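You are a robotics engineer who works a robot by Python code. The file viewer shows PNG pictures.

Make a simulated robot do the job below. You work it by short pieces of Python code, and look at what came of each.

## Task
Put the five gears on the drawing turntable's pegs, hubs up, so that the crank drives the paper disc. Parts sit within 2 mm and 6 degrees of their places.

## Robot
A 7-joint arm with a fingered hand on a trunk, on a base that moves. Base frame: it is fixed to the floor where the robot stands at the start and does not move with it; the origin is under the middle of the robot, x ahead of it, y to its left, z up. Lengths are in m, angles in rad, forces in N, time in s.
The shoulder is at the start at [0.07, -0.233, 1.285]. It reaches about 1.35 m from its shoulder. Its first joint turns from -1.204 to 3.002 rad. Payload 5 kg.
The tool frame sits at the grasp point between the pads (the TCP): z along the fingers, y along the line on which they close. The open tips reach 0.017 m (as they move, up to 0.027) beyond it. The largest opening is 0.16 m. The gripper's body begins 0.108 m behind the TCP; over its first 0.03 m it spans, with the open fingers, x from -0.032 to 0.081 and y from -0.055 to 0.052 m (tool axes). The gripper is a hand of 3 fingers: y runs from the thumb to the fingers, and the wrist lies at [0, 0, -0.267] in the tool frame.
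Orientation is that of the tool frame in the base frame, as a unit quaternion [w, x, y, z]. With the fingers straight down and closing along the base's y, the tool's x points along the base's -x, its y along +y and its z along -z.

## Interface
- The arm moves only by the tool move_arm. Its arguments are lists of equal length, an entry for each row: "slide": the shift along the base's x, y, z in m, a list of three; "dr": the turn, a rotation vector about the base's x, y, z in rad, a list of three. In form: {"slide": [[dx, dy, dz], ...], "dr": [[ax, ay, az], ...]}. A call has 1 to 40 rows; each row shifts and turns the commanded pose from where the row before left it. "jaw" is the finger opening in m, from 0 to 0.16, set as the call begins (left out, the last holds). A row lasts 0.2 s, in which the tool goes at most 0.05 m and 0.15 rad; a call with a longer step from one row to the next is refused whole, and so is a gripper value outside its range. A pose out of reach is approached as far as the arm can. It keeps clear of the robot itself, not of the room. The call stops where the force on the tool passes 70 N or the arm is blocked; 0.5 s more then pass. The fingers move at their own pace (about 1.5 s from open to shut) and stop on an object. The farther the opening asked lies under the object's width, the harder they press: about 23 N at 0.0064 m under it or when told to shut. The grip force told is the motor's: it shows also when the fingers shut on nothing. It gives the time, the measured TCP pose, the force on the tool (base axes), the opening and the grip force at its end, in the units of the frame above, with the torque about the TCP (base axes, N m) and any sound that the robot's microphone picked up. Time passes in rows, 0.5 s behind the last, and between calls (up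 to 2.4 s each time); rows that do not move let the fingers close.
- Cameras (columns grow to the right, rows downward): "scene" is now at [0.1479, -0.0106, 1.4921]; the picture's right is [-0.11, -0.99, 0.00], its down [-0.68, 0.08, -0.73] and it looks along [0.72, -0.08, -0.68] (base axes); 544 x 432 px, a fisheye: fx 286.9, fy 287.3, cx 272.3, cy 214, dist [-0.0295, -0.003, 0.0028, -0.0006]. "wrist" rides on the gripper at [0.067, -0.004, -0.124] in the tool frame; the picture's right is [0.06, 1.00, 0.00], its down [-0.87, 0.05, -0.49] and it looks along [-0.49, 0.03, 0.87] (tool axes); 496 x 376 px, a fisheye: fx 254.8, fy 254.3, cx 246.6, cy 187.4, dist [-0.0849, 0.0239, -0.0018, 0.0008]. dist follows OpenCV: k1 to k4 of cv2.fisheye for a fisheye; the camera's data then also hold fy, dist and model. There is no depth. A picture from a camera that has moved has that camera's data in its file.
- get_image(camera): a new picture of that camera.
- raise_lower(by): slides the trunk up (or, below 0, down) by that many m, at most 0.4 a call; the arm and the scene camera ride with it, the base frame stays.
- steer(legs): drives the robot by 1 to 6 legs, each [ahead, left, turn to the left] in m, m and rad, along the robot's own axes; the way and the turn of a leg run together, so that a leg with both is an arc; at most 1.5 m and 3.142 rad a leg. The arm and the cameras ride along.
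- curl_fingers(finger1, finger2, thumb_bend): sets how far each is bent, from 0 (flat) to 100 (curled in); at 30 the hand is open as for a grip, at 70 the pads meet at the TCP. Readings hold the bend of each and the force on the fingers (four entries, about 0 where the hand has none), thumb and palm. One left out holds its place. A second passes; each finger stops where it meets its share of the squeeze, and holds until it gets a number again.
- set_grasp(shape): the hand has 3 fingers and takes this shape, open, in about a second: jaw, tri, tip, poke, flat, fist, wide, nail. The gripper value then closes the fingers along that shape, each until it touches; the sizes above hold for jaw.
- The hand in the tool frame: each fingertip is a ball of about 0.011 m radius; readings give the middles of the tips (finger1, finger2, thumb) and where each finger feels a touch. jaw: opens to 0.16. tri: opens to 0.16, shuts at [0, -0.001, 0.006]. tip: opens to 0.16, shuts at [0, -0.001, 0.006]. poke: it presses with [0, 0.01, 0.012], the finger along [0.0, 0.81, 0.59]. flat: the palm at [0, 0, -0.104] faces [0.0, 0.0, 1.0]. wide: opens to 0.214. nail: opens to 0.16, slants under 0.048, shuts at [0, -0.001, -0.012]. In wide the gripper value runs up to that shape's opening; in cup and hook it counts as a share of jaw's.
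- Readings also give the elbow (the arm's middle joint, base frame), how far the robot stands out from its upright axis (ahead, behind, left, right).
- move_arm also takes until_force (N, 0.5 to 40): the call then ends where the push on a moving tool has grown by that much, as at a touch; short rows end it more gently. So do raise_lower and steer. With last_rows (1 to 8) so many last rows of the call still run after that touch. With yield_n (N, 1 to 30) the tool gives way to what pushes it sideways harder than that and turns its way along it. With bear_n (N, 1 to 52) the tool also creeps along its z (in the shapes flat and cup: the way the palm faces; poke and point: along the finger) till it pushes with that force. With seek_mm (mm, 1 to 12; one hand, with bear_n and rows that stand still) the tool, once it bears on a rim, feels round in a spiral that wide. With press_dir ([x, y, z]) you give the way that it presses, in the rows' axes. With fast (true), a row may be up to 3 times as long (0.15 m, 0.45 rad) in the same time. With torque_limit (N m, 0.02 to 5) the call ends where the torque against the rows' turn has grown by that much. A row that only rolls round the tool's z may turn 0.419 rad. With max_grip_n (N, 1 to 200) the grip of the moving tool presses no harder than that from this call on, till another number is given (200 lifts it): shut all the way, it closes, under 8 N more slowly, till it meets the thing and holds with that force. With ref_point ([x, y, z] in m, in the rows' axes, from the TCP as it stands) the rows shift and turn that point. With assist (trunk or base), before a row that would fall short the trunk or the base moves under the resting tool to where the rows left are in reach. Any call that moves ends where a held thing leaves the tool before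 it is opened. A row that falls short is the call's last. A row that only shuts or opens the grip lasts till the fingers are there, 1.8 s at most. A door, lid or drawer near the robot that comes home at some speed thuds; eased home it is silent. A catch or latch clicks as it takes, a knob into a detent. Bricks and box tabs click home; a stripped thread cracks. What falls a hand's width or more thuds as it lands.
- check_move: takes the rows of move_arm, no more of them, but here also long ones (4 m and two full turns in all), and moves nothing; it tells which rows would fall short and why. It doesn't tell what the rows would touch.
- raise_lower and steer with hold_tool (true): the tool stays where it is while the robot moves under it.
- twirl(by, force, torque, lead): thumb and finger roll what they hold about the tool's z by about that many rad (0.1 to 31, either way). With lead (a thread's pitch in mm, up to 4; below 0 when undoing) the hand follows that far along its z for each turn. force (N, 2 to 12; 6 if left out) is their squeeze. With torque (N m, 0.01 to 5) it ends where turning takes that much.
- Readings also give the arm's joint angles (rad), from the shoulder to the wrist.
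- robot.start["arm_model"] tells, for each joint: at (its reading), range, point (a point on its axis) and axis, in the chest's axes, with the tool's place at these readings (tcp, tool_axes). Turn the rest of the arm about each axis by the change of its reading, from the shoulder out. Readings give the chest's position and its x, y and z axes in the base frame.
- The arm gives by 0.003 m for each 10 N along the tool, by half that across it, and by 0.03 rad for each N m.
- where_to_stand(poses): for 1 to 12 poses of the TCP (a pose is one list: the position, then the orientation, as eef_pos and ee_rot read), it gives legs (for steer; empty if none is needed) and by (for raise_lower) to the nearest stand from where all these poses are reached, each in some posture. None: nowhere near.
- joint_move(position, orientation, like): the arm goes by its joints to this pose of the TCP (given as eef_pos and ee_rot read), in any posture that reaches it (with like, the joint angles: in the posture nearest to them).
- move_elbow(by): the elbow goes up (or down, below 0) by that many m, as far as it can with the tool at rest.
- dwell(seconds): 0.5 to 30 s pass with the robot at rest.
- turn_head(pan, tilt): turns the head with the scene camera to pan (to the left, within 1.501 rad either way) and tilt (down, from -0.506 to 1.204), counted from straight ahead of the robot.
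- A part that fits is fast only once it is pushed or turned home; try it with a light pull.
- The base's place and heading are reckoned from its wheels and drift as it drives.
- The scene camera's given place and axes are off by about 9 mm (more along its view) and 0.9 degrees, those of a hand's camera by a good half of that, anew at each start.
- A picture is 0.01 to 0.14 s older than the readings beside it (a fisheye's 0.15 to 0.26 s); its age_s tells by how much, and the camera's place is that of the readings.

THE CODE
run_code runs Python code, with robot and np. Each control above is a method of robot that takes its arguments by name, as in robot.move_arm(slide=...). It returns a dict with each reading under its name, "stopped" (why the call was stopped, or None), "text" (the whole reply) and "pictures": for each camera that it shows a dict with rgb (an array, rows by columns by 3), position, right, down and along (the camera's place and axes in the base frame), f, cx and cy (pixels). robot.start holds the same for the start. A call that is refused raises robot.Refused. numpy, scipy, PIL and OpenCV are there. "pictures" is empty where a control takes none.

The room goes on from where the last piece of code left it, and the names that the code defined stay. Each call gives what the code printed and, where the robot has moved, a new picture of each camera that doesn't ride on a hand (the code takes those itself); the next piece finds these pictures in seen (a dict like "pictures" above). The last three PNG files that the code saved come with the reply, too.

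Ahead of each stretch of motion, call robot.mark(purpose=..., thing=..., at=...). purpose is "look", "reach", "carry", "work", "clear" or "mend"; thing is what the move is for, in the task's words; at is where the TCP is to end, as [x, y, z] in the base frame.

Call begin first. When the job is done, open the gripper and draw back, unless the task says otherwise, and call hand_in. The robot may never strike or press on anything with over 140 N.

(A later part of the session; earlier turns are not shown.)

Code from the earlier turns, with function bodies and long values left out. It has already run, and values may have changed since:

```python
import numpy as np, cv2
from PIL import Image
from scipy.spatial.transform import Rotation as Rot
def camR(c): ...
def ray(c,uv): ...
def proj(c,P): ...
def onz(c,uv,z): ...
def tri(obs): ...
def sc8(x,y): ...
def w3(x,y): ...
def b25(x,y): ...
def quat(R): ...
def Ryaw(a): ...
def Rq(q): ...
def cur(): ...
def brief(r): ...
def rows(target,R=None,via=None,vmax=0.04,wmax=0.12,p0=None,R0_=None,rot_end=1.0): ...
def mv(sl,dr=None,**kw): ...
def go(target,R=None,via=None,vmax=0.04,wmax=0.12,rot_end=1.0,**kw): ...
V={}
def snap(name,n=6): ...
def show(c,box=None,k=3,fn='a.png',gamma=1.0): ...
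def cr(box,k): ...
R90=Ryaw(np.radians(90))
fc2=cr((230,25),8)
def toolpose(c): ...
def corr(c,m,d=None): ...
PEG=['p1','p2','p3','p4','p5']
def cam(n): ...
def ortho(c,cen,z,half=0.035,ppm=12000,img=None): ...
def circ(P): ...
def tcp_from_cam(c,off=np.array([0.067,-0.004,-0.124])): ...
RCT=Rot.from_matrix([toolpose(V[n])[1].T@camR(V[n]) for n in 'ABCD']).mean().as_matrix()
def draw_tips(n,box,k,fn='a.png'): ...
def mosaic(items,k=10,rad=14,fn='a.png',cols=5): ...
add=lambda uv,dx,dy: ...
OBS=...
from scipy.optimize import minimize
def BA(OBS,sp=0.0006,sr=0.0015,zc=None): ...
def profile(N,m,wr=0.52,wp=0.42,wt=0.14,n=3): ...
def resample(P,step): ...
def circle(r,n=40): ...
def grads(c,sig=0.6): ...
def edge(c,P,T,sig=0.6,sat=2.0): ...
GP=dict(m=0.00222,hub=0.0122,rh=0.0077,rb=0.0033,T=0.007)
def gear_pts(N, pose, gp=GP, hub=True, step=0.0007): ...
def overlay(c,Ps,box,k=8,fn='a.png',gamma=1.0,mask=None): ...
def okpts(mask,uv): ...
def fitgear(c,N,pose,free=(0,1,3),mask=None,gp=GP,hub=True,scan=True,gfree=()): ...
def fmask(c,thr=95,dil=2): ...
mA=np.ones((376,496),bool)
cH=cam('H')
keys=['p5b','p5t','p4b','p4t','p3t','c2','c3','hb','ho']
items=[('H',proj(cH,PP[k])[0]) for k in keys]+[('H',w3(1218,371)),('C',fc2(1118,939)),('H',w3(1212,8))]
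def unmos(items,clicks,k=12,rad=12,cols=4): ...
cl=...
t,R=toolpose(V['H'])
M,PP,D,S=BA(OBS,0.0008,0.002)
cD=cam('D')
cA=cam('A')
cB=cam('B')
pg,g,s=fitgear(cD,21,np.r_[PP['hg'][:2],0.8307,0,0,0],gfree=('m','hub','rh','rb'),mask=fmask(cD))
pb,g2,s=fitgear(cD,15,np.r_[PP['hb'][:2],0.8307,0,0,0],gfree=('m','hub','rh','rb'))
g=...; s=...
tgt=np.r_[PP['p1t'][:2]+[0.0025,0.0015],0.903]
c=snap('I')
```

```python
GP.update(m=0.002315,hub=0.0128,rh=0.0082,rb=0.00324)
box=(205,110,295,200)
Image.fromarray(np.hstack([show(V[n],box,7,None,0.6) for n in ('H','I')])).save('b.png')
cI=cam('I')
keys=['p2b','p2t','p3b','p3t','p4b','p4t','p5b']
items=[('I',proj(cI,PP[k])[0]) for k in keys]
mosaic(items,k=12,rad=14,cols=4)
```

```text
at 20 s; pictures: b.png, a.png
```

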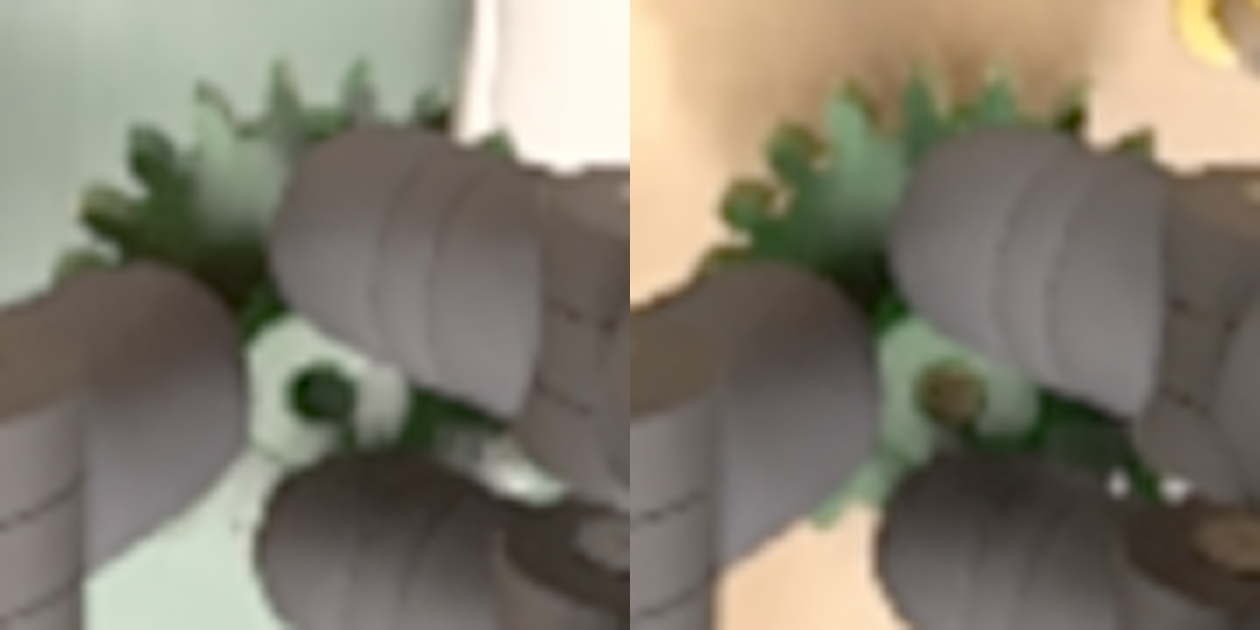

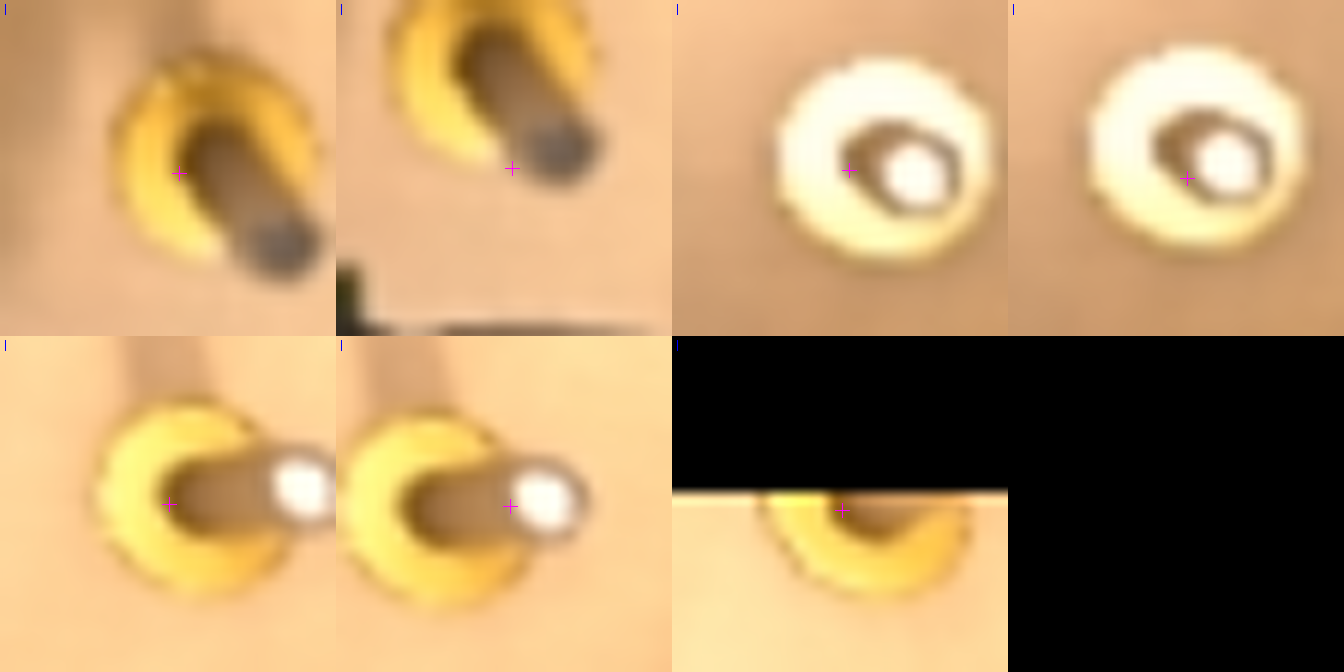

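```python
cl=unmos(items,[(217,157),(555,146),(885,159),(1227,164),(196,498),(546,500),(866,505)],rad=14)
for (n,_),k,u in zip(items,keys,cl): OBS.append((n,k,u,0.7 if k=='p5b' else 0.25))
M,PP,D,S=BA(OBS,0.0008,0.002)
for k in PP: print(k,PP[k])
for v in D: print(v,D[v]*1000)
print([np.linalg.norm(PP[a+'b']-PP[b+'b'])*2/n for a,b,n in zip(PEG,PEG[1:],(33,36,39,33))])
cI=cam('I'); cH=cam('H')
# finger mask by hand (closed on a hub)
def polymask(polys,k=7,org=(205,110)):
    m=np.ones((376*4,496*4),np.uint8)
    for P in polys: cv2.fillPoly(m,[(((np.array(P)+.5)/k+org)*4).astype(np.int32)],0)
    return cv2.resize(m.astype(np.float32),(496,376),interpolation=cv2.INTER_AREA)>0.99
POLY=[[(-200,330),(0,305),(70,275),(140,255),(200,275),(240,320),(255,390),(245,450),(190,510),(90,585),(90,700),(-200,700)],
      [(255,240),(280,165),(340,125),(430,120),(530,155),(800,160),(800,700),(300,700),(240,570),(250,490),(310,450),(420,445),(490,490),(560,510),(520,460),(510,425),(420,395),(300,325)]]
HM=polymask(POLY)
def camtool(c):
    Rt=camR(c)@RCT.T; return c['position']-Rt@(np.array([0.067,-0.004,-0.124])+RCT@M[:3]),Rt
ims=[]
for n,ph in (('H',0.12+0.035),('I',0.12+0.087)):
    c=cam(n); t,R=camtool(c); best=[]
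    for dz in (0.017,0.019,0.021):
      for dph in (-0.04,0,0.04):
        p0=np.r_[t+R@np.array([0.0,0.002,dz]),ph+dph,0,0]
        p,g,s=fitgear(c,21,p0,free=(0,1,2,3,4,5),mask=HM,scan=False); best.append((s,p))
    best.sort(key=lambda a:-a[0])
    for s,p in best[:4]: print(n,round(s,4),p,R.T@(p[:3]-t))
    ims.append(overlay(c,[gear_pts(21,best[0][1])[0]],box,8,None,0.6,HM))
Image.fromarray(np.hstack(ims)).save('a.png')
```

```text
rms 0.5081859075778409 mount [  0.4615   5.813  -10.0984  -9.5089  -1.8124   2.4254] sd [0.8472 1.039  1.4948 2.3181 2.651  2.8772 1.6414 0.1959 0.911  0.9001]
p1b [0.9713 0.0513 0.8396]
p1t [0.9713 0.0513 0.8632]
p2b [0.944  0.0247 0.8396]
p2t [0.944  0.0247 0.8632]
p3b [ 0.9687 -0.0085  0.8396]
p3t [ 0.9687 -0.0085  0.8632]
p4b [ 0.9336 -0.0365  0.8396]
p4t [ 0.9336 -0.0365  0.8632]
p5b [ 0.9417 -0.0736  0.8396]
p5t [ 0.9417 -0.0736  0.8632]
c0 [ 0.8388 -0.2258  0.839 ]
c1 [ 0.9849 -0.2504  0.839 ]
c2 [1.0475 0.1141 0.839 ]
c3 [0.8991 0.1374 0.839 ]
hb [ 0.7598 -0.1954  0.8432]
hg [ 0.7331 -0.1043  0.8432]
ho [ 0.6781 -0.1622  0.8432]
hy [ 0.6627 -0.1056  0.8429]
A [ 0.0805 -0.0228 -0.8579 -0.4839  0.3968 -0.5743]
B [ 0.0338 -0.0005 -0.1981  0.5979  0.6733 -0.3415]
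C [ 1.0561  0.1378  0.6247  0.2868 -1.7331  0.7096]
D [-0.3658 -0.0519  0.2012  2.1932 -1.4291  1.8128]
E [ 0.4381 -0.7785 -0.0316 -0.5681 -0.1984 -1.3763]
H [-1.5597  0.5935 -0.1437 -0.4255  2.7516  0.0571]
I [ 0.317   0.1224  0.6096 -0.0803  0.2004 -0.6172]
[np.float64(0.002309582785562122), np.float64(0.002297454923679039), np.float64(0.0023035847729711094), np.float64(0.0023001205843365103)]
H 0.7062 [ 0.8156 -0.0699  0.8893  0.2021 -0.1694  0.033 ] [0.001  0.0038 0.0265]
H 0.7052 [ 0.8156 -0.0699  0.8893  0.2018 -0.1673  0.0321] [0.001  0.0038 0.0265]
H 0.7012 [ 0.8155 -0.0727  0.8946  0.2025 -0.1617  0.0977] [0.0037 0.004  0.0212]
H 0.6981 [ 0.8157 -0.0717  0.8926  0.2076 -0.1716  0.0549] [0.0028 0.0037 0.0232]
I 0.6009 [ 0.9715  0.0545  0.878   0.235  -0.0135  0.0769] [-0.0002  0.004   0.0255]
I 0.5999 [ 0.9715  0.0544  0.8779  0.2378 -0.0174  0.08  ] [-0.0001  0.004   0.0255]
I 0.5975 [ 0.9715  0.0543  0.8781  0.2379 -0.0227  0.0807] [-0.0001  0.004   0.0254]
I 0.5963 [ 0.9715  0.0543  0.8781  0.2374 -0.0223  0.0809] [-0.0001  0.004   0.0253]
at 20 s; pictures: a.png
```

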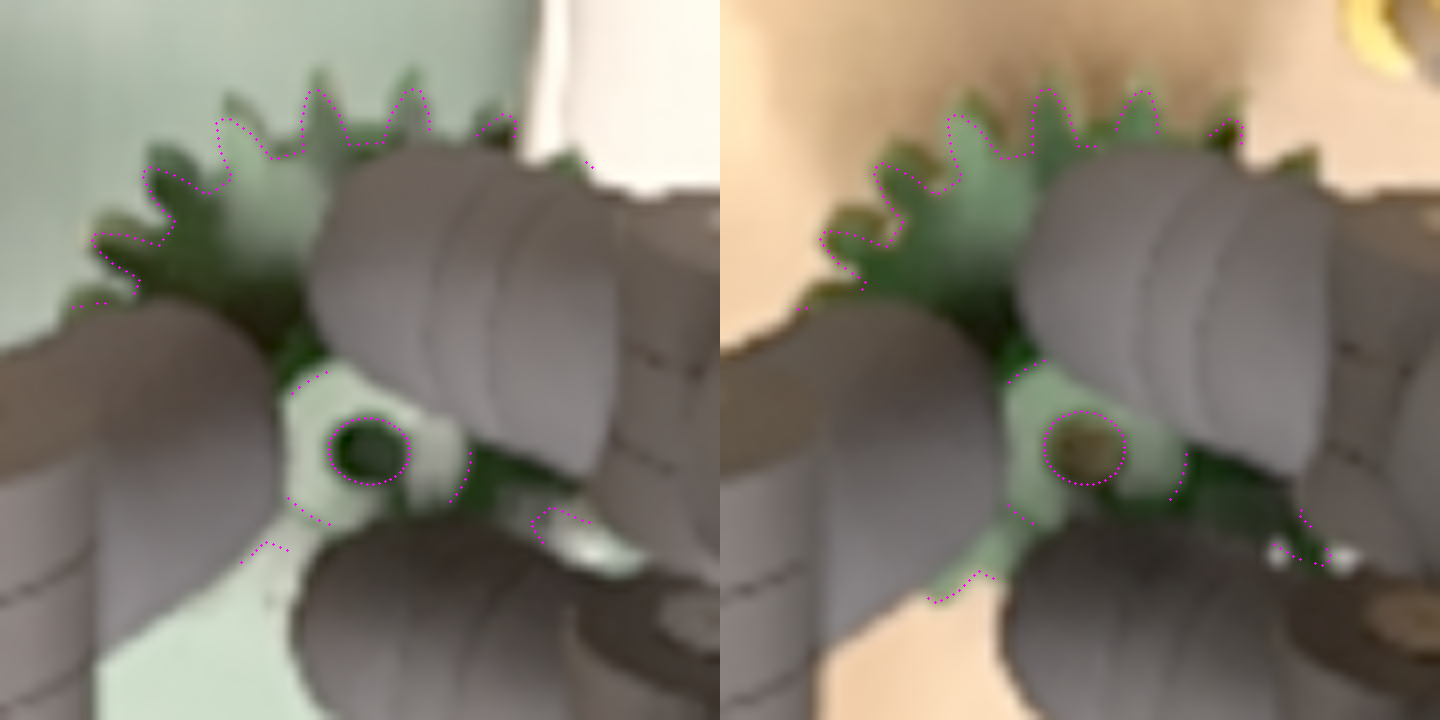

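```python
import shutil
def profile2(N,g):
    m=g['m']; rp=m*N/2; rf=rp-g['ded']*m; ra=rp+g['add']*m; p=np.pi*m
    rq=(rp+ra)/2; wq=g['wq']
    base=[(rf,-0.5*p*rf/rp),(rf,-g['wr']*p/2),(rp,-g['wp']*p/2),(rq,-wq*p/2),(ra,-g['wt']*p/2),(ra,g['wt']*p/2),(rq,wq*p/2),(rp,g['wp']*p/2),(rf,g['wr']*p/2)]
    b=np.array(base); a=(2*np.pi*np.arange(N)/N)[:,None]+(b[:,1]/b[:,0])[None]
    return np.stack([b[:,0]*np.cos(a),b[:,0]*np.sin(a)],-1).reshape(-1,2)
GP=dict(m=0.002303,hub=0.0128,rh=0.0082,rb=0.00324,T=0.007,ded=1.2,add=1.0,wr=0.52,wp=0.42,wq=0.3,wt=0.14)
def inside(N,g,q):
    P=profile2(N,g)[:9]; r=np.hypot(q[:,0],q[:,1]); a=np.arctan2(q[:,1],q[:,0]); a=np.abs((a+np.pi/N)%(2*np.pi/N)-np.pi/N)
    rr=np.hypot(P[1:5,0],P[1:5,1]); aa=np.abs(np.arctan2(P[1:5,1],P[1:5,0]))
    return (r<rr[0])|((r<rr[-1])&(a<np.interp(r,rr,aa)))
def poseR(p): return Rot.from_rotvec([p[4],p[5],0]).as_matrix()@Rot.from_rotvec([0,0,p[3]]).as_matrix()
def gear_pts(N,pose,g=None,hub=True,npt=22,campos=None):
    g=g or GP; R=poseR(pose); pr=profile2(N,g)
    L=np.linalg.norm(np.diff(np.vstack([pr,pr[:1]]),axis=0),axis=1).sum()
    p,t=resample(pr,L/(N*npt)*(1+1e-9))
    parts=[(p,t,0),(p,t,-g['T'])]
    if hub: parts+=[circle(g['rh'],70)+(g['hub'],),circle(g['rb'],60)+(g['hub'],)]
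    Q=np.vstack([np.c_[p,np.full(len(p),z)] for p,t,z in parts])
    T=np.vstack([np.c_[t,np.zeros(len(t))] for p,t,z in parts])@R.T
    vis=np.ones(len(Q),bool)
    if campos is not None:
        cq=R.T@(campos-pose[:3]); d=cq-Q; d=d/d[:,2:]; n=len(p)
        for h in np.linspace(0.1,1,8)*g['T']: vis[n:2*n]&=~inside(N,g,Q[n:2*n]+d[n:2*n]*h)
        if hub:
            for h in np.linspace(0,g['hub'],6): vis[:2*n]&=np.linalg.norm((Q[:2*n]+d[:2*n]*(h-Q[:2*n,2:]))[:,:2],axis=1)>g['rh']+0.0004
    else: vis[len(p):2*len(p)]=False
    return Q@R.T+pose[:3],T,vis
def gvis(c,N,p,g=None,hub=True):
    P,T,v=gear_pts(N,p,g,hub,campos=c['position']); return P[v]
def gscore(c,N,p,g,hub,sig,ok=None,mask=None):
    P,T,v=gear_pts(N,p,g,hub,campos=c['position'] if ok is None else None)
    if ok is None: ok=v&okpts(np.ones((376,496),bool) if mask is None else mask,proj(c,P))
    return edge(c,P[ok],T[ok],sig)[0].mean(),ok
def fitgear(c,N,pose,free=(0,1,3),mask=None,gp=None,hub=True,scan=True,gfree=(),prior=None,sigs=(0.9,0.6)):
    pose=np.array(pose,float); free=list(free); sc=np.array([1e-3,1e-3,2e-3,0.6/N,0.03,0.03]); g=dict(gp or GP)
    if scan:
        ph=np.linspace(0,2*np.pi/N,16,endpoint=False)
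        pose[3]=ph[int(np.argmax([gscore(c,N,np.r_[pose[:3],f,pose[4:]],g,hub,0.8,None,mask)[0] for f in ph]))]
    for sig in sigs:
        ok=gscore(c,N,pose,g,hub,sig,None,mask)[1]
        def mk(x):
            p=pose.copy(); p[free]+=x[:len(free)]*sc[free]; gg=dict(g)
            for i,kk in enumerate(gfree): gg[kk]=g[kk]*(1+(0.02 if kk in('m','rh','rb') else 0.15)*x[len(free)+i])
            return p,gg
        def f(x):
            p,gg=mk(x); return -gscore(c,N,p,gg,hub,sig,ok)[0]+(prior(p) if prior else 0)
        n=len(free)+len(gfree)
        o=minimize(f,np.zeros(n),method='Nelder-Mead',options=dict(initial_simplex=np.vstack([np.zeros(n),0.5*np.eye(n)]),xatol=0.01,fatol=1e-5,maxiter=1500,adaptive=n>5))
        pose,g=mk(o.x)
    return pose,g,-o.fun
ims=[]
for n,N,k in [('D',21,'hg'),('D',15,'hb'),('C',18,'ho'),('H',18,'ho')]:
    c=cam(n); p,g,s=fitgear(c,N,np.r_[PP[k][:2],0.8304,0,0,0],mask=fmask(c))
    p,g,s=fitgear(c,N,p,mask=fmask(c),scan=False,gfree=('hub','rh','rb','T','ded','add','wr','wp','wq','wt'),sigs=(0.6,))
    print(n,N,p,round(s,3),{k:round(float(v),5) for k,v in g.items()})
    u=proj(c,p[:3])[0].astype(int); bx=(u[0]-42,max(0,u[1]-42),u[0]+42,max(0,u[1]-42)+84)
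    ims.append(overlay(c,[gvis(c,N,p,g)],bx,8,None))
Image.fromarray(np.vstack([np.hstack(ims[:2]),np.hstack(ims[2:])])).save('a.png')
```

```text
D 21 [ 0.7331 -0.1039  0.8304  0.0315  0.      0.    ] 0.6 {'m': 0.0023, 'hub': 0.01263, 'rh': 0.00826, 'rb': 0.00319, 'T': 0.00736, 'ded': 1.10256, 'add': 0.88398, 'wr': 0.57545, 'wp': 0.47309, 'wq': 0.36563, 'wt': 0.15807}
D 15 [ 0.7601 -0.1957  0.8304  0.3093  0.      0.    ] 0.596 {'m': 0.0023, 'hub': 0.01316, 'rh': 0.00809, 'rb': 0.0032, 'T': 0.009, 'ded': 1.14286, 'add': 0.92067, 'wr': 0.50213, 'wp': 0.43922, 'wq': 0.33787, 'wt': 0.17113}
C 18 [ 0.6778 -0.1622  0.8304  0.117   0.      0.    ] 0.714 {'m': 0.0023, 'hub': 0.01166, 'rh': 0.00788, 'rb': 0.00283, 'T': 0.0069, 'ded': 1.1512, 'add': 0.71491, 'wr': 0.55702, 'wp': 0.44325, 'wq': 0.32931, 'wt': 0.1527}
H 18 [ 0.6778 -0.1624  0.8304  0.1187  0.      0.    ] 0.76 {'m': 0.0023, 'hub': 0.01292, 'rh': 0.00862, 'rb': 0.00255, 'T': 0.00684, 'ded': 1.06249, 'add': 0.64319, 'wr': 0.59267, 'wp': 0.43067, 'wq': 0.37156, 'wt': 0.1549}
at 20 s; pictures: a.png
```

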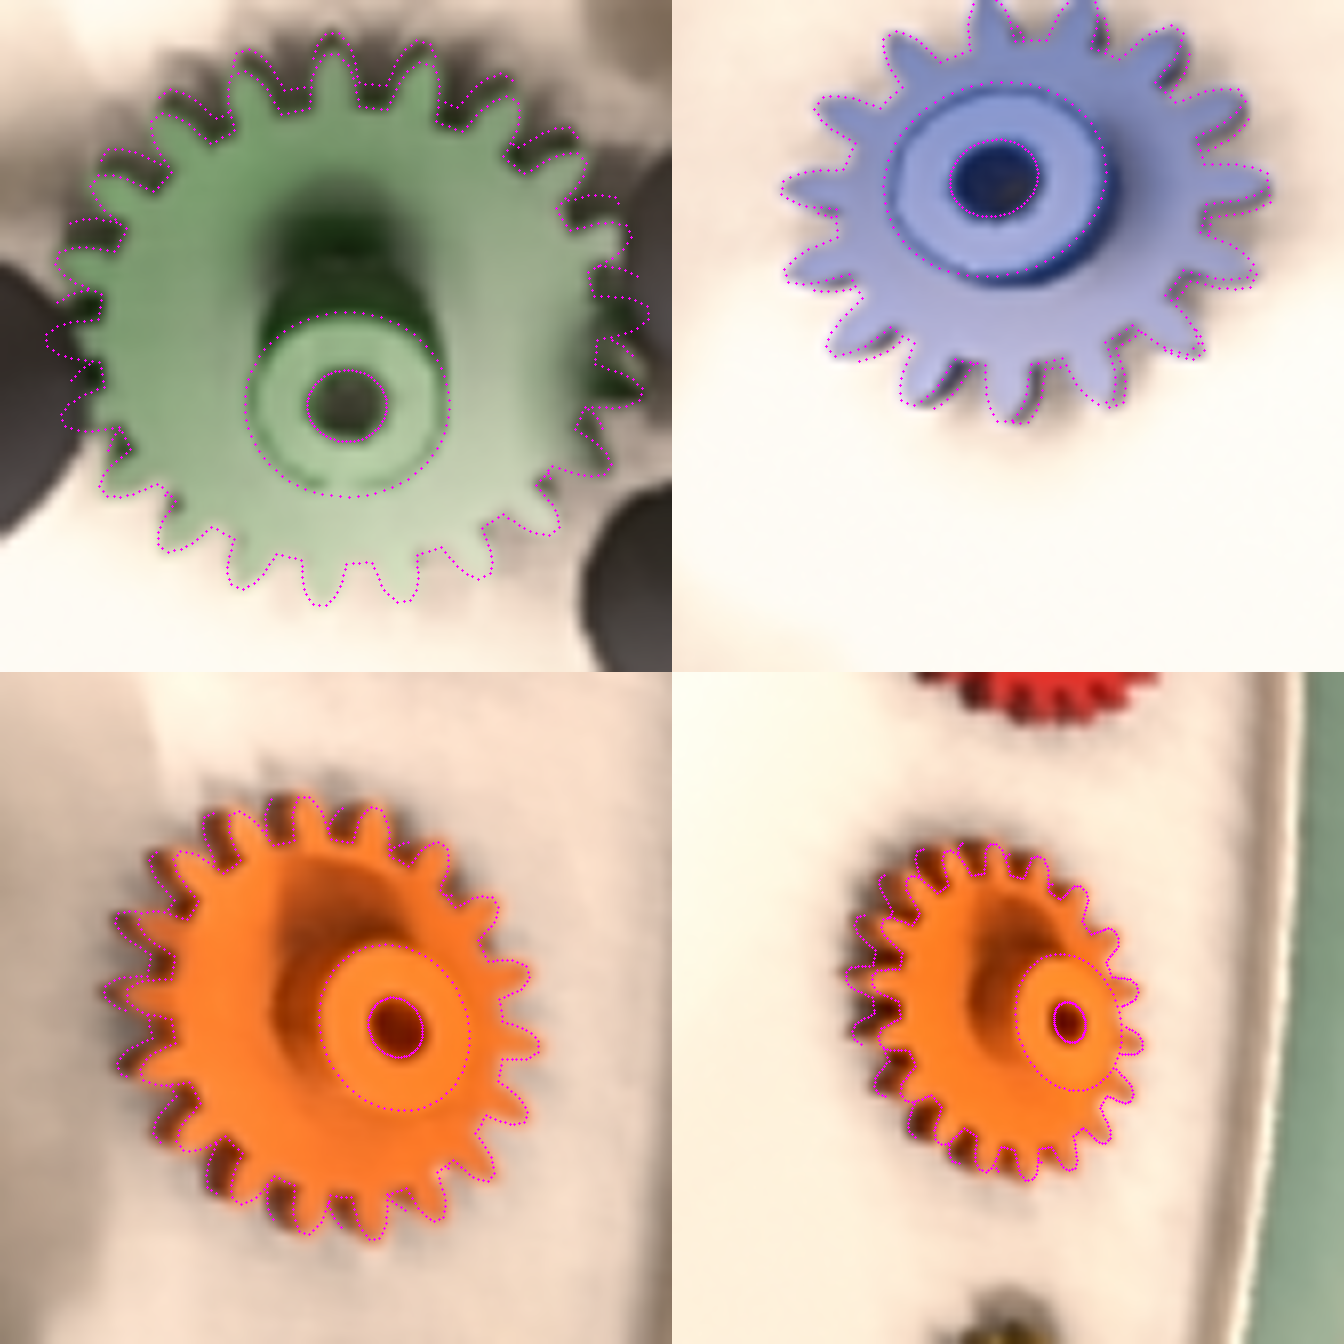

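```python
GP.update(hub=0.0126,rh=0.0082,rb=0.0032,T=0.0074,ded=1.1,add=0.88,wr=0.57,wp=0.47,wq=0.36,wt=0.16)
def inhand(n,N,ph,mask=HM,z0=0.0195,sz=0.0015,w=0.01,verbose=3,starts=None,g=None):
    c=cam(n); t,R=camtool(c); best=[]
    pr=lambda p:w*(((R.T@(p[:3]-t))[2]-z0)/sz)**2+w*0.3*(p[4]**2+p[5]**2)/0.06**2
    for (dx,dy,dph) in starts or [(0,0.002,0),(0.002,0.003,0),(0.001,0.004,0.04),(0.001,0.002,-0.04)]:
        p0=np.r_[t+R@np.array([dx,dy,z0]),ph+dph,0,0]
        p,g_,s=fitgear(c,N,p0,free=(0,1,2,3,4,5),mask=mask,scan=False,prior=pr,gp=g); best.append((s,p))
    best.sort(key=lambda a:-a[0])
    for s,p in best[:verbose]: print(n,round(s,4),p,'tool',R.T@(p[:3]-t),'bottom',p[:3]+poseR(p)@[0,0,-GP['T']])
    return best[0][1]
D['F2']=D['E']; D['G']=D['E']
ims=[]
for n,ph,m_ in (('E',0.03,fmask(V['E'],dil=1)),('F2',0.05,HM),('G',0.12,HM),('H',0.155,HM),('I',0.207,HM)):
    p=inhand(n,21,ph,m_,w=0.003,verbose=2)
    ims.append(overlay(cam(n),[gvis(cam(n),21,p)],box,7,None,0.6,m_))
Image.fromarray(np.vstack([np.hstack(ims[1:3]),np.hstack(ims[3:])])).save('a.png')
print(camtool(cam('I'))[0],PP['p1t'])
```

```text
E 0.5759 [ 0.7338 -0.1034  0.8311  0.0516 -0.0053  0.0007] tool [0.0019 0.0024 0.0206] bottom [ 0.7338 -0.1035  0.8237]
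E 0.574 [ 0.7338 -0.1034  0.8311  0.0513 -0.0061 -0.0027] tool [0.0019 0.0024 0.0207] bottom [ 0.7339 -0.1034  0.8237]
F2 0.5593 [ 0.7334 -0.1045  0.8307  0.0635 -0.0012 -0.018 ] tool [0.002  0.0023 0.0205] bottom [ 0.7335 -0.1045  0.8233]
F2 0.5592 [ 0.7334 -0.1045  0.8307  0.0638  0.0008 -0.0159] tool [0.002  0.0023 0.0205] bottom [ 0.7335 -0.1045  0.8233]
G 0.4667 [ 0.7336 -0.103   0.8399  0.118  -0.0007 -0.0078] tool [0.001  0.0029 0.021 ] bottom [ 0.7337 -0.1031  0.8325]
G 0.4667 [ 0.7335 -0.1033  0.8402  0.1315 -0.0096  0.0053] tool [0.0013 0.0031 0.0207] bottom [ 0.7334 -0.1034  0.8328]
H 0.7027 [ 0.8166 -0.0695  0.8942  0.1494  0.0493 -0.0057] tool [0.0006 0.0027 0.0216] bottom [ 0.8167 -0.0692  0.8868]
H 0.7003 [ 0.8168 -0.0695  0.8944  0.1416  0.0532 -0.0073] tool [0.0006 0.0026 0.0214] bottom [ 0.8168 -0.0691  0.8871]
I 0.5687 [0.972  0.0529 0.8825 0.2253 0.0017 0.0679] tool [0.0013 0.0036 0.021 ] bottom [0.9715 0.0529 0.8751]
I 0.5651 [0.972  0.0529 0.8823 0.2258 0.004  0.0665] tool [0.0013 0.0036 0.0211] bottom [0.9715 0.053  0.8749]
[0.9754 0.0542 0.9035] [0.9713 0.0513 0.8632]
at 20 s; pictures: a.png
```

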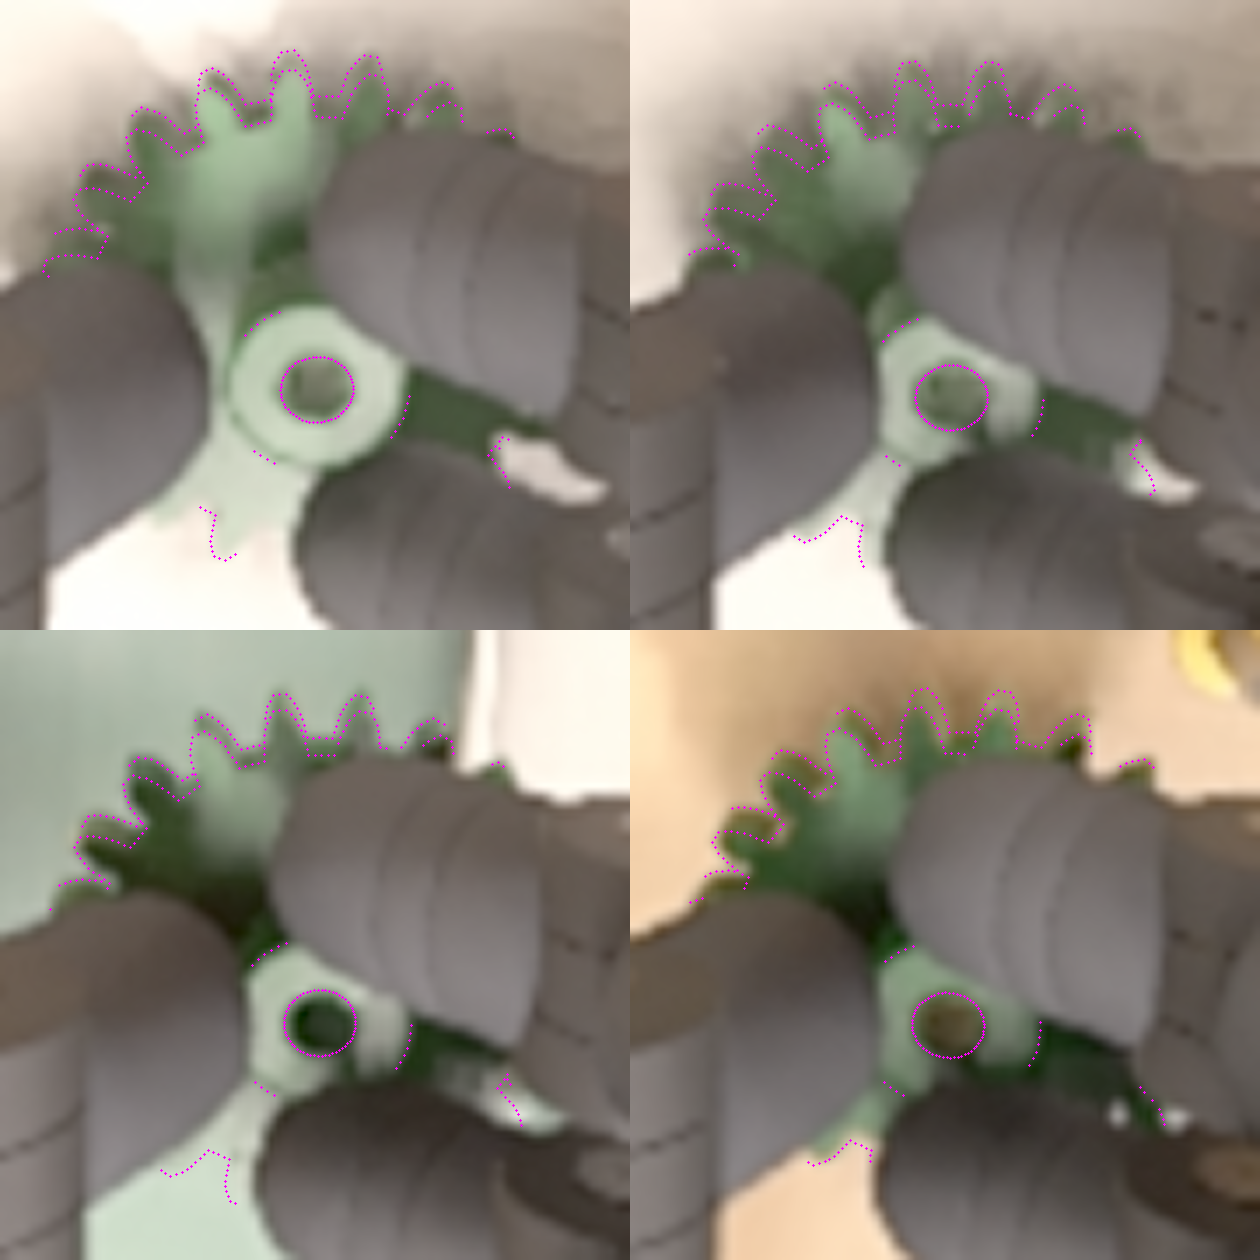

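```python
robot.mark(purpose="carry",thing="green gear",at=[0.9745,0.0515,0.867])
sl=[[-0.00025,-0.0008,-0.003]]*2+[[0,0,-0.002]]*2+[[0,0,-0.0015]]*4+[[-0.0002,0,-0.002]]*4+[[0,0,-0.002]]*7
mv(sl,until_force=3.5)
c=snap('J'); show(c)
show(c,box,9,'b.png',0.6)
```

```text
{'stopped': "stopped in row 19: the force on the tool changed by as much as was asked; the commanded pose now lies on the row's line, as far along as the tool got", 'time': 24.8, 'eef_pos': [0.9738, 0.0531, 0.8682], 'ee_rot': [-0.006, 0.739, -0.674, -0.002], 'wrist_force': [0.1, 2.1, -0.2], 'wrist_torque': [0.01, 0.01, 0.0], 'width': 0.0015, 'gripper_force': 11.8, 'finger forces': [6.9, 6.9, 0.0, 0.0, 8.5, 0.0], 'fingertips': [[0.0155, 0.0062, 0.0061], [-0.0159, 0.006, 0.0048], [0.0009, -0.014, 0.0036]], 'joint angles': [1.834, 0.257, -2.122, 1.566, -1.077, 0.25, -0.358]}
  EXTRA: ['touch: [[0.0077, 0.003, 0.0076], [-0.0082, 0.0031, 0.0071], [0.0009, -0.005, 0.0071]]', "joints allow a turn about the tool's z of: [3.491, -2.793]", "stopped in row 19: the force on the tool changed by as much as was asked; the commanded pose now lies on the row's line, as far along as the tool got"]
at 25 s; pictures: scene, a.png, b.png
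```

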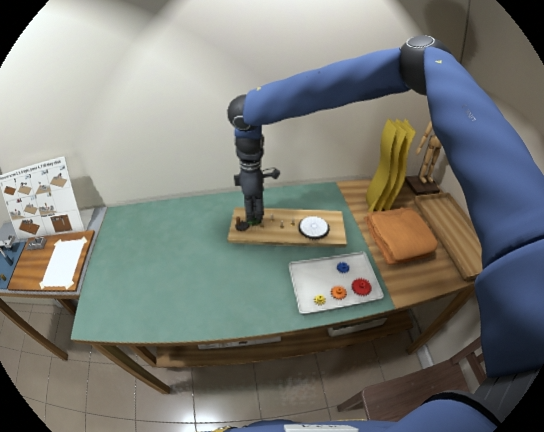

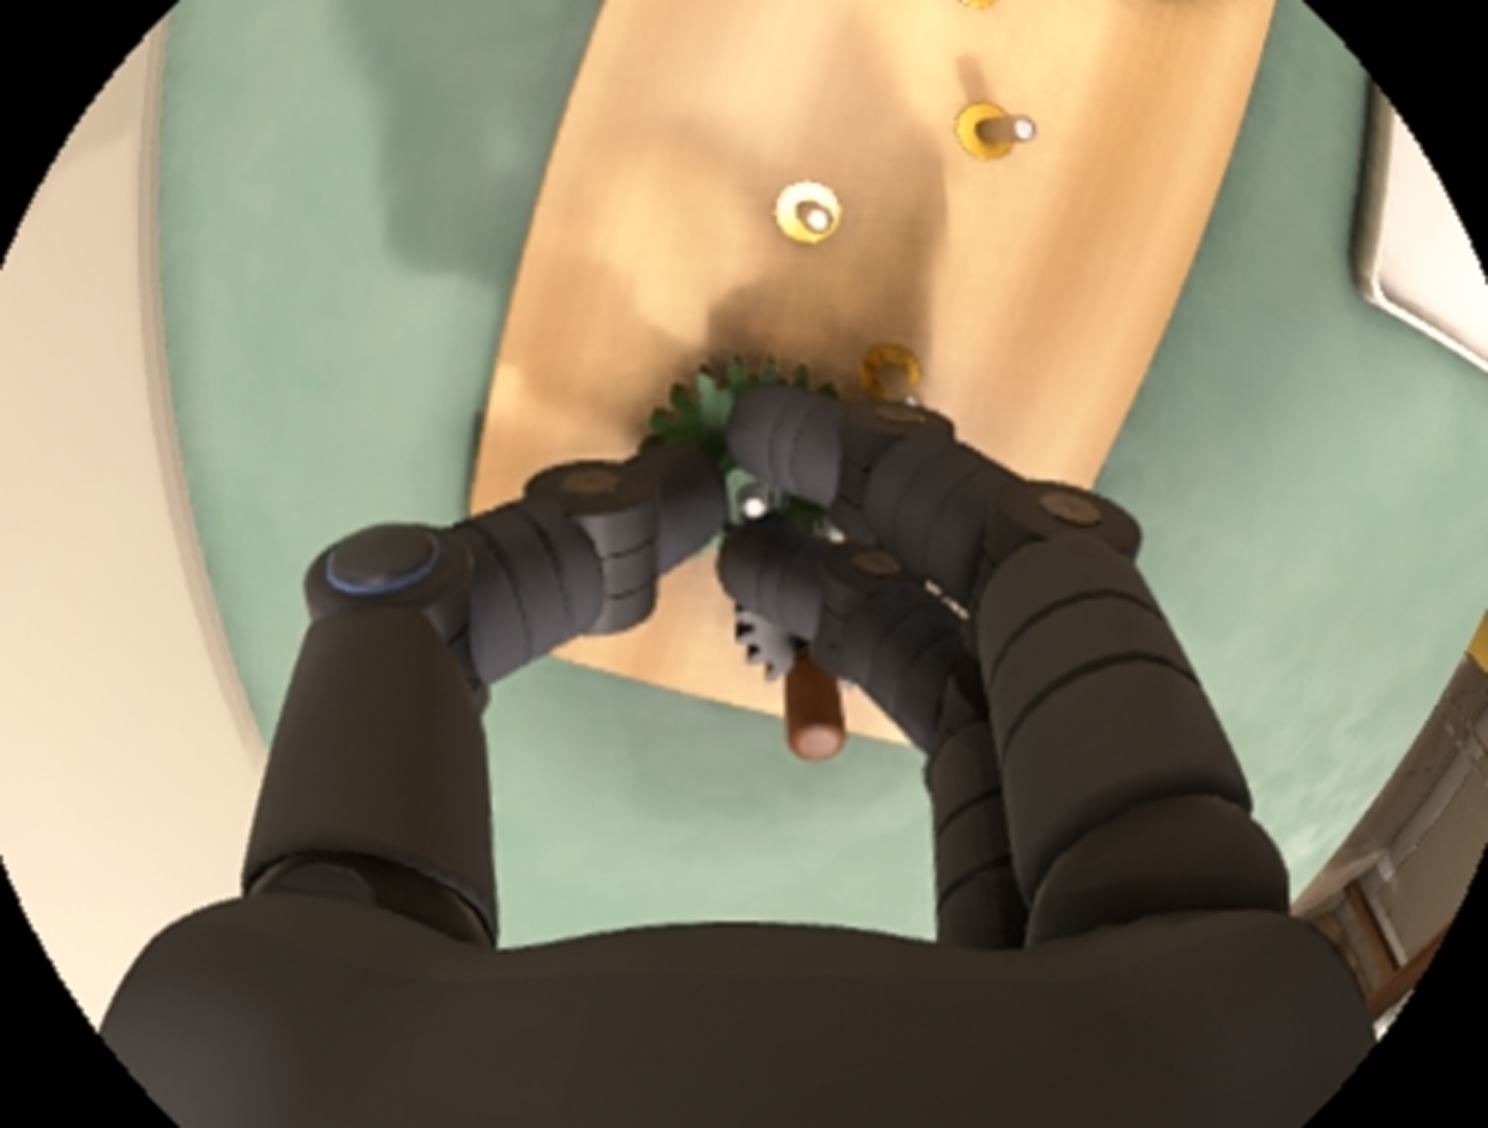

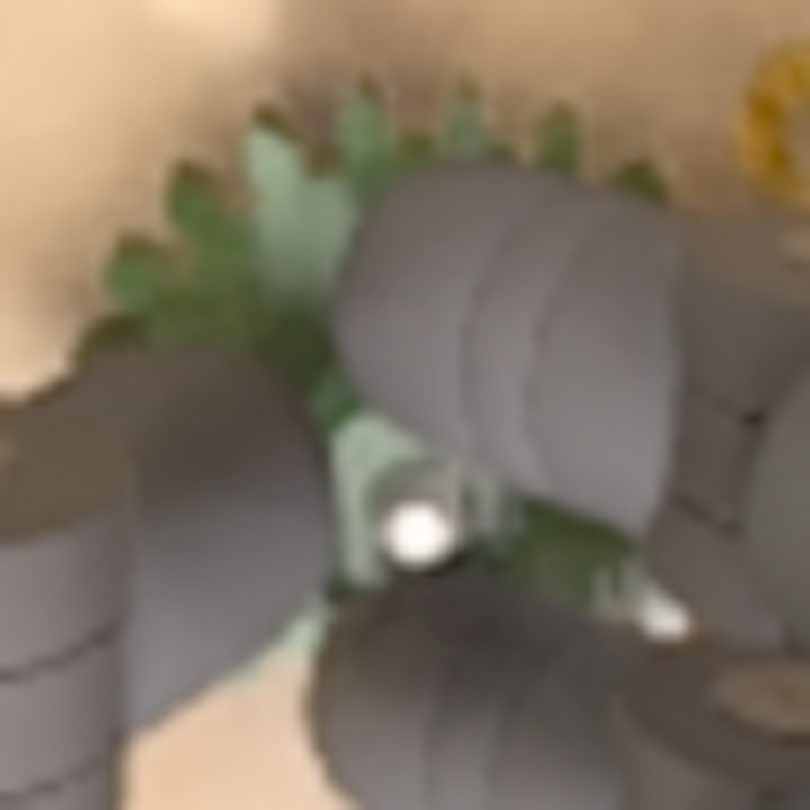

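```python
robot.mark(purpose="clear",thing="green gear",at=[0.945,0.075,0.91])
t,R=cur()
sl,dr=rows([0.925,0.045,0.915],R90,via=[[t[0],t[1],0.915]],vmax=0.025,p0=t+[0,0,0.012])
mv([[0,0,0],[0,0,0],[0,0,0.004],[0,0,0.008]]+sl,[[0,0,0]]*4+dr,jaw=0.011)
c=snap('K'); show(c)
```

```text
{'stopped': None, 'time': 27.3, 'eef_pos': [0.9242, 0.0415, 0.914], 'ee_rot': [0.003, 0.707, -0.707, 0.001], 'wrist_force': [0.1, -0.6, 0.1], 'wrist_torque': [0.01, -0.02, 0.0], 'width': 0.0112, 'gripper_force': 0.0, 'finger forces': [0.1, 0.0, 0.0, 0.0, 0.1, 0.0], 'fingertips': [[0.0154, 0.0158, 0.0066], [-0.0149, 0.0162, 0.0058], [-0.0001, -0.0179, 0.005]], 'joint angles': [1.887, 0.311, -2.065, 1.71, -1.148, 0.239, -0.192]}
  EXTRA: ["joints allow a turn about the tool's z of: [3.316, -2.967]"]
at 27 s; pictures: scene, a.png
```

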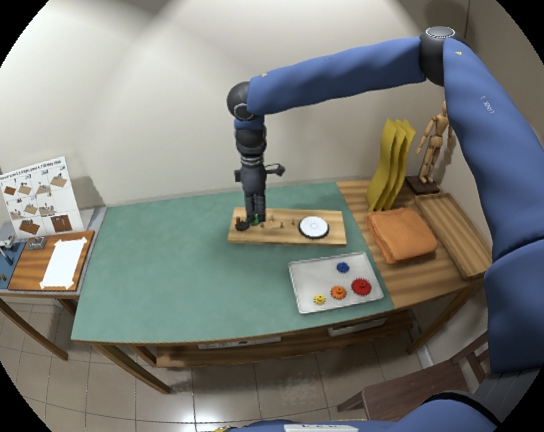

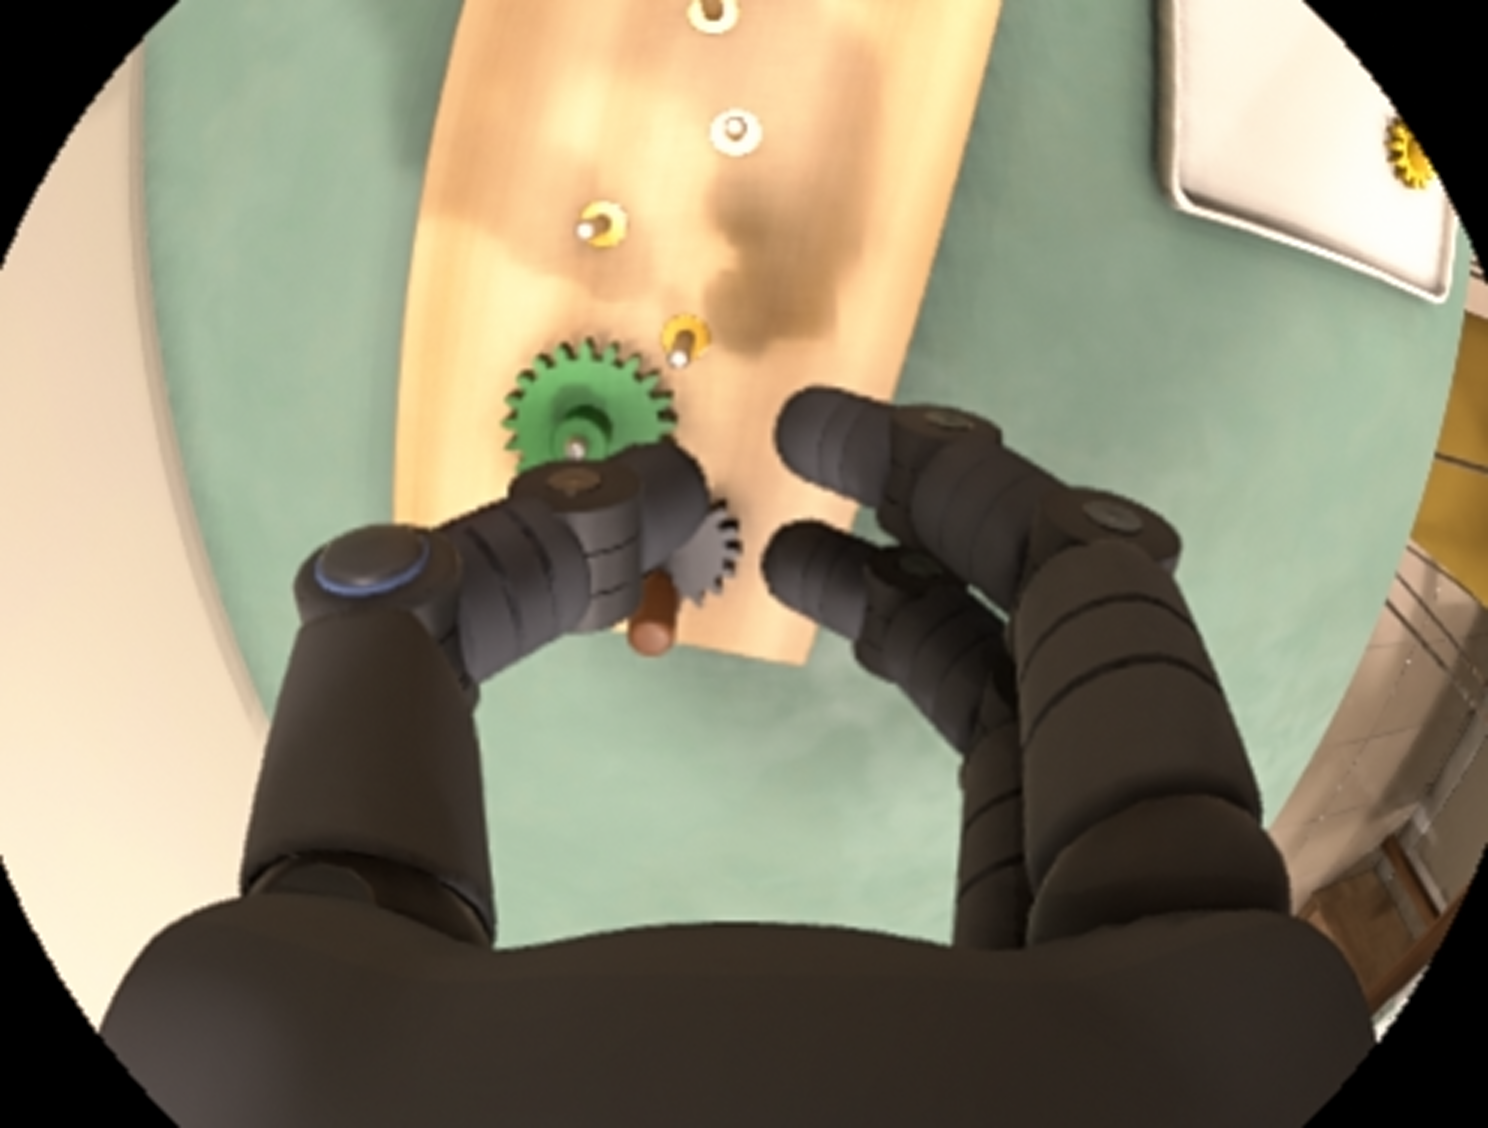

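```python
def peg_pts(k,campos,bare=True,P_=None):
    P_=P_ or PP; b=P_[k+'b']; t=P_[k+'t']; out=[]
    p,tt=circle(0.0020,24); out.append((np.c_[p,np.zeros(24)]+t,np.c_[tt,np.zeros(24)]))
    if bare:
        d=campos-b; d=d/d[2]
        p,tt=circle(RW,64); Q=np.c_[p,np.zeros(64)]; v=np.ones(64,bool)
        for h in np.linspace(0,0.0236,24): v&=np.linalg.norm((Q+d*h)[:,:2],axis=1)>0.0036
        out.append((Q[v]+b,np.c_[tt,np.zeros(64)][v]))
        if np.linalg.norm(d[:2])>0.15:
            n=np.array([-d[1],d[0],0]);n/=np.linalg.norm(n); hs=np.linspace(0.001,0.022,10)[:,None]
            for s_ in(-1,1): out.append((b+s_*0.003*n+hs*[0,0,1],np.tile([0,0,1.],(10,1))))
    return np.vstack([o[0] for o in out]),np.vstack([o[1] for o in out])
RW=0.007
def locate(n,bare,extra=(),mask=None,draw='a.png',box=None,k=4):
    c0=corr(V[n],M); mask=fmask(c0) if mask is None else mask
    parts=[peg_pts(k_,c0['position']) for k_ in bare]+list(extra)
    P=np.vstack([p[0] for p in parts]);T=np.vstack([p[1] for p in parts])
    ok=okpts(mask,proj(c0,P)); P=P[ok];T=T[ok]
    sc=np.array([0.0008]*3+[0.002]*3)
    def f(x,sig): return -edge(corr(V[n],M,x*sc),P,T,sig)[0].mean()+0.0012*(x**2).sum()*150/len(P)
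    g=[np.array([a,b,0,0,0,0]) for a in np.arange(-5,5.1,.7) for b in np.arange(-5,5.1,.7)]
    x=g[int(np.argmin([f(a,1.0) for a in g]))]
    for sig in(1.0,0.6,0.6):
        o=minimize(f,x,args=(sig,),method='Nelder-Mead',options=dict(initial_simplex=np.vstack([x,x+0.6*np.eye(6)]),xatol=0.01,fatol=1e-6,maxiter=2000,adaptive=True)); x=o.x
    D[n]=x*sc; print(n,'d',D[n]*1000,'score',-o.fun,len(P))
    if draw:
        uv=proj(cam(n),P); b=box or (max(0,int(uv[:,0].min())-12),max(0,int(uv[:,1].min())-12),int(uv[:,0].max())+12,int(uv[:,1].max())+12)
        overlay(cam(n),[P],b,k,draw)
    return D[n]
dI=D['I'].copy(); locate('I',['p2','p3','p4','p5'],draw=None); print('manual',dI*1000)
print(proj(cam('I'),PP['p1t']),proj(corr(V['I'],M,dI),PP['p1t']))
locate('J',['p2','p3','p4'],draw=None); print('J peg top pred',(proj(cam('J'),PP['p1t'])-[205,110]+.5)*9-.5)
pJ=inhand('J',21,0.2,w=0.003)
locate('K',['p2','p3','p4','p5'],k=7)
cK=cam('K'); mK=fmask(cK)
pG,_,s=fitgear(cK,21,np.r_[PP['p1b'][:2],0.847,0,0,0],free=(0,1,2,3),mask=mK); print('green',pG,s)
pC,_,s=fitgear(cK,18,[0.9473,0.0898,0.847,0,0,0],free=(0,1,3),mask=fmask(cK,70,1),hub=False); print('crank',pC,s)
overlay(cK,[gvis(cK,21,pG),gvis(cK,18,pC,hub=False)],(155,100,265,215),9,'b.png',0.7);
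```

```text
I d [-0.0757 -0.1223  0.7748  1.4614 -1.8059  0.7269] score 0.5630935850596701 316
manual [ 0.317   0.1224  0.6096 -0.0803  0.2004 -0.6172]
[[251.9682 145.5431]] [[252.1471 145.6949]]
J d [ 0.4837  0.082   0.6961  1.0883 -0.19   -3.5335] score 0.5509276136968141 279
J peg top pred [[416.5513 521.9807]]
J 0.4881 [ 0.9715  0.0512  0.8489  0.2245 -0.0094  0.0204] tool [0.0013 0.0031 0.021 ] bottom [0.9714 0.0512 0.8415]
J 0.4879 [ 0.9715  0.0512  0.849   0.2236 -0.0056  0.0223] tool [0.0013 0.0031 0.0209] bottom [0.9714 0.0512 0.8416]
J 0.4577 [ 0.9719  0.0516  0.8503  0.2034 -0.0132  0.0859] tool [0.001  0.0027 0.0197] bottom [0.9712 0.0515 0.8429]
K d [ 1.9308 -0.8381  0.8708  0.6013 -2.7185  1.7616] score 0.5288428391977728 323
green [0.9716 0.0517 0.8467 0.2365 0.     0.    ] 0.6575793408360944
crank [0.9472 0.0907 0.847  0.0235 0.     0.    ] 0.4415223892456811
at 27 s; pictures: a.png, b.png
```

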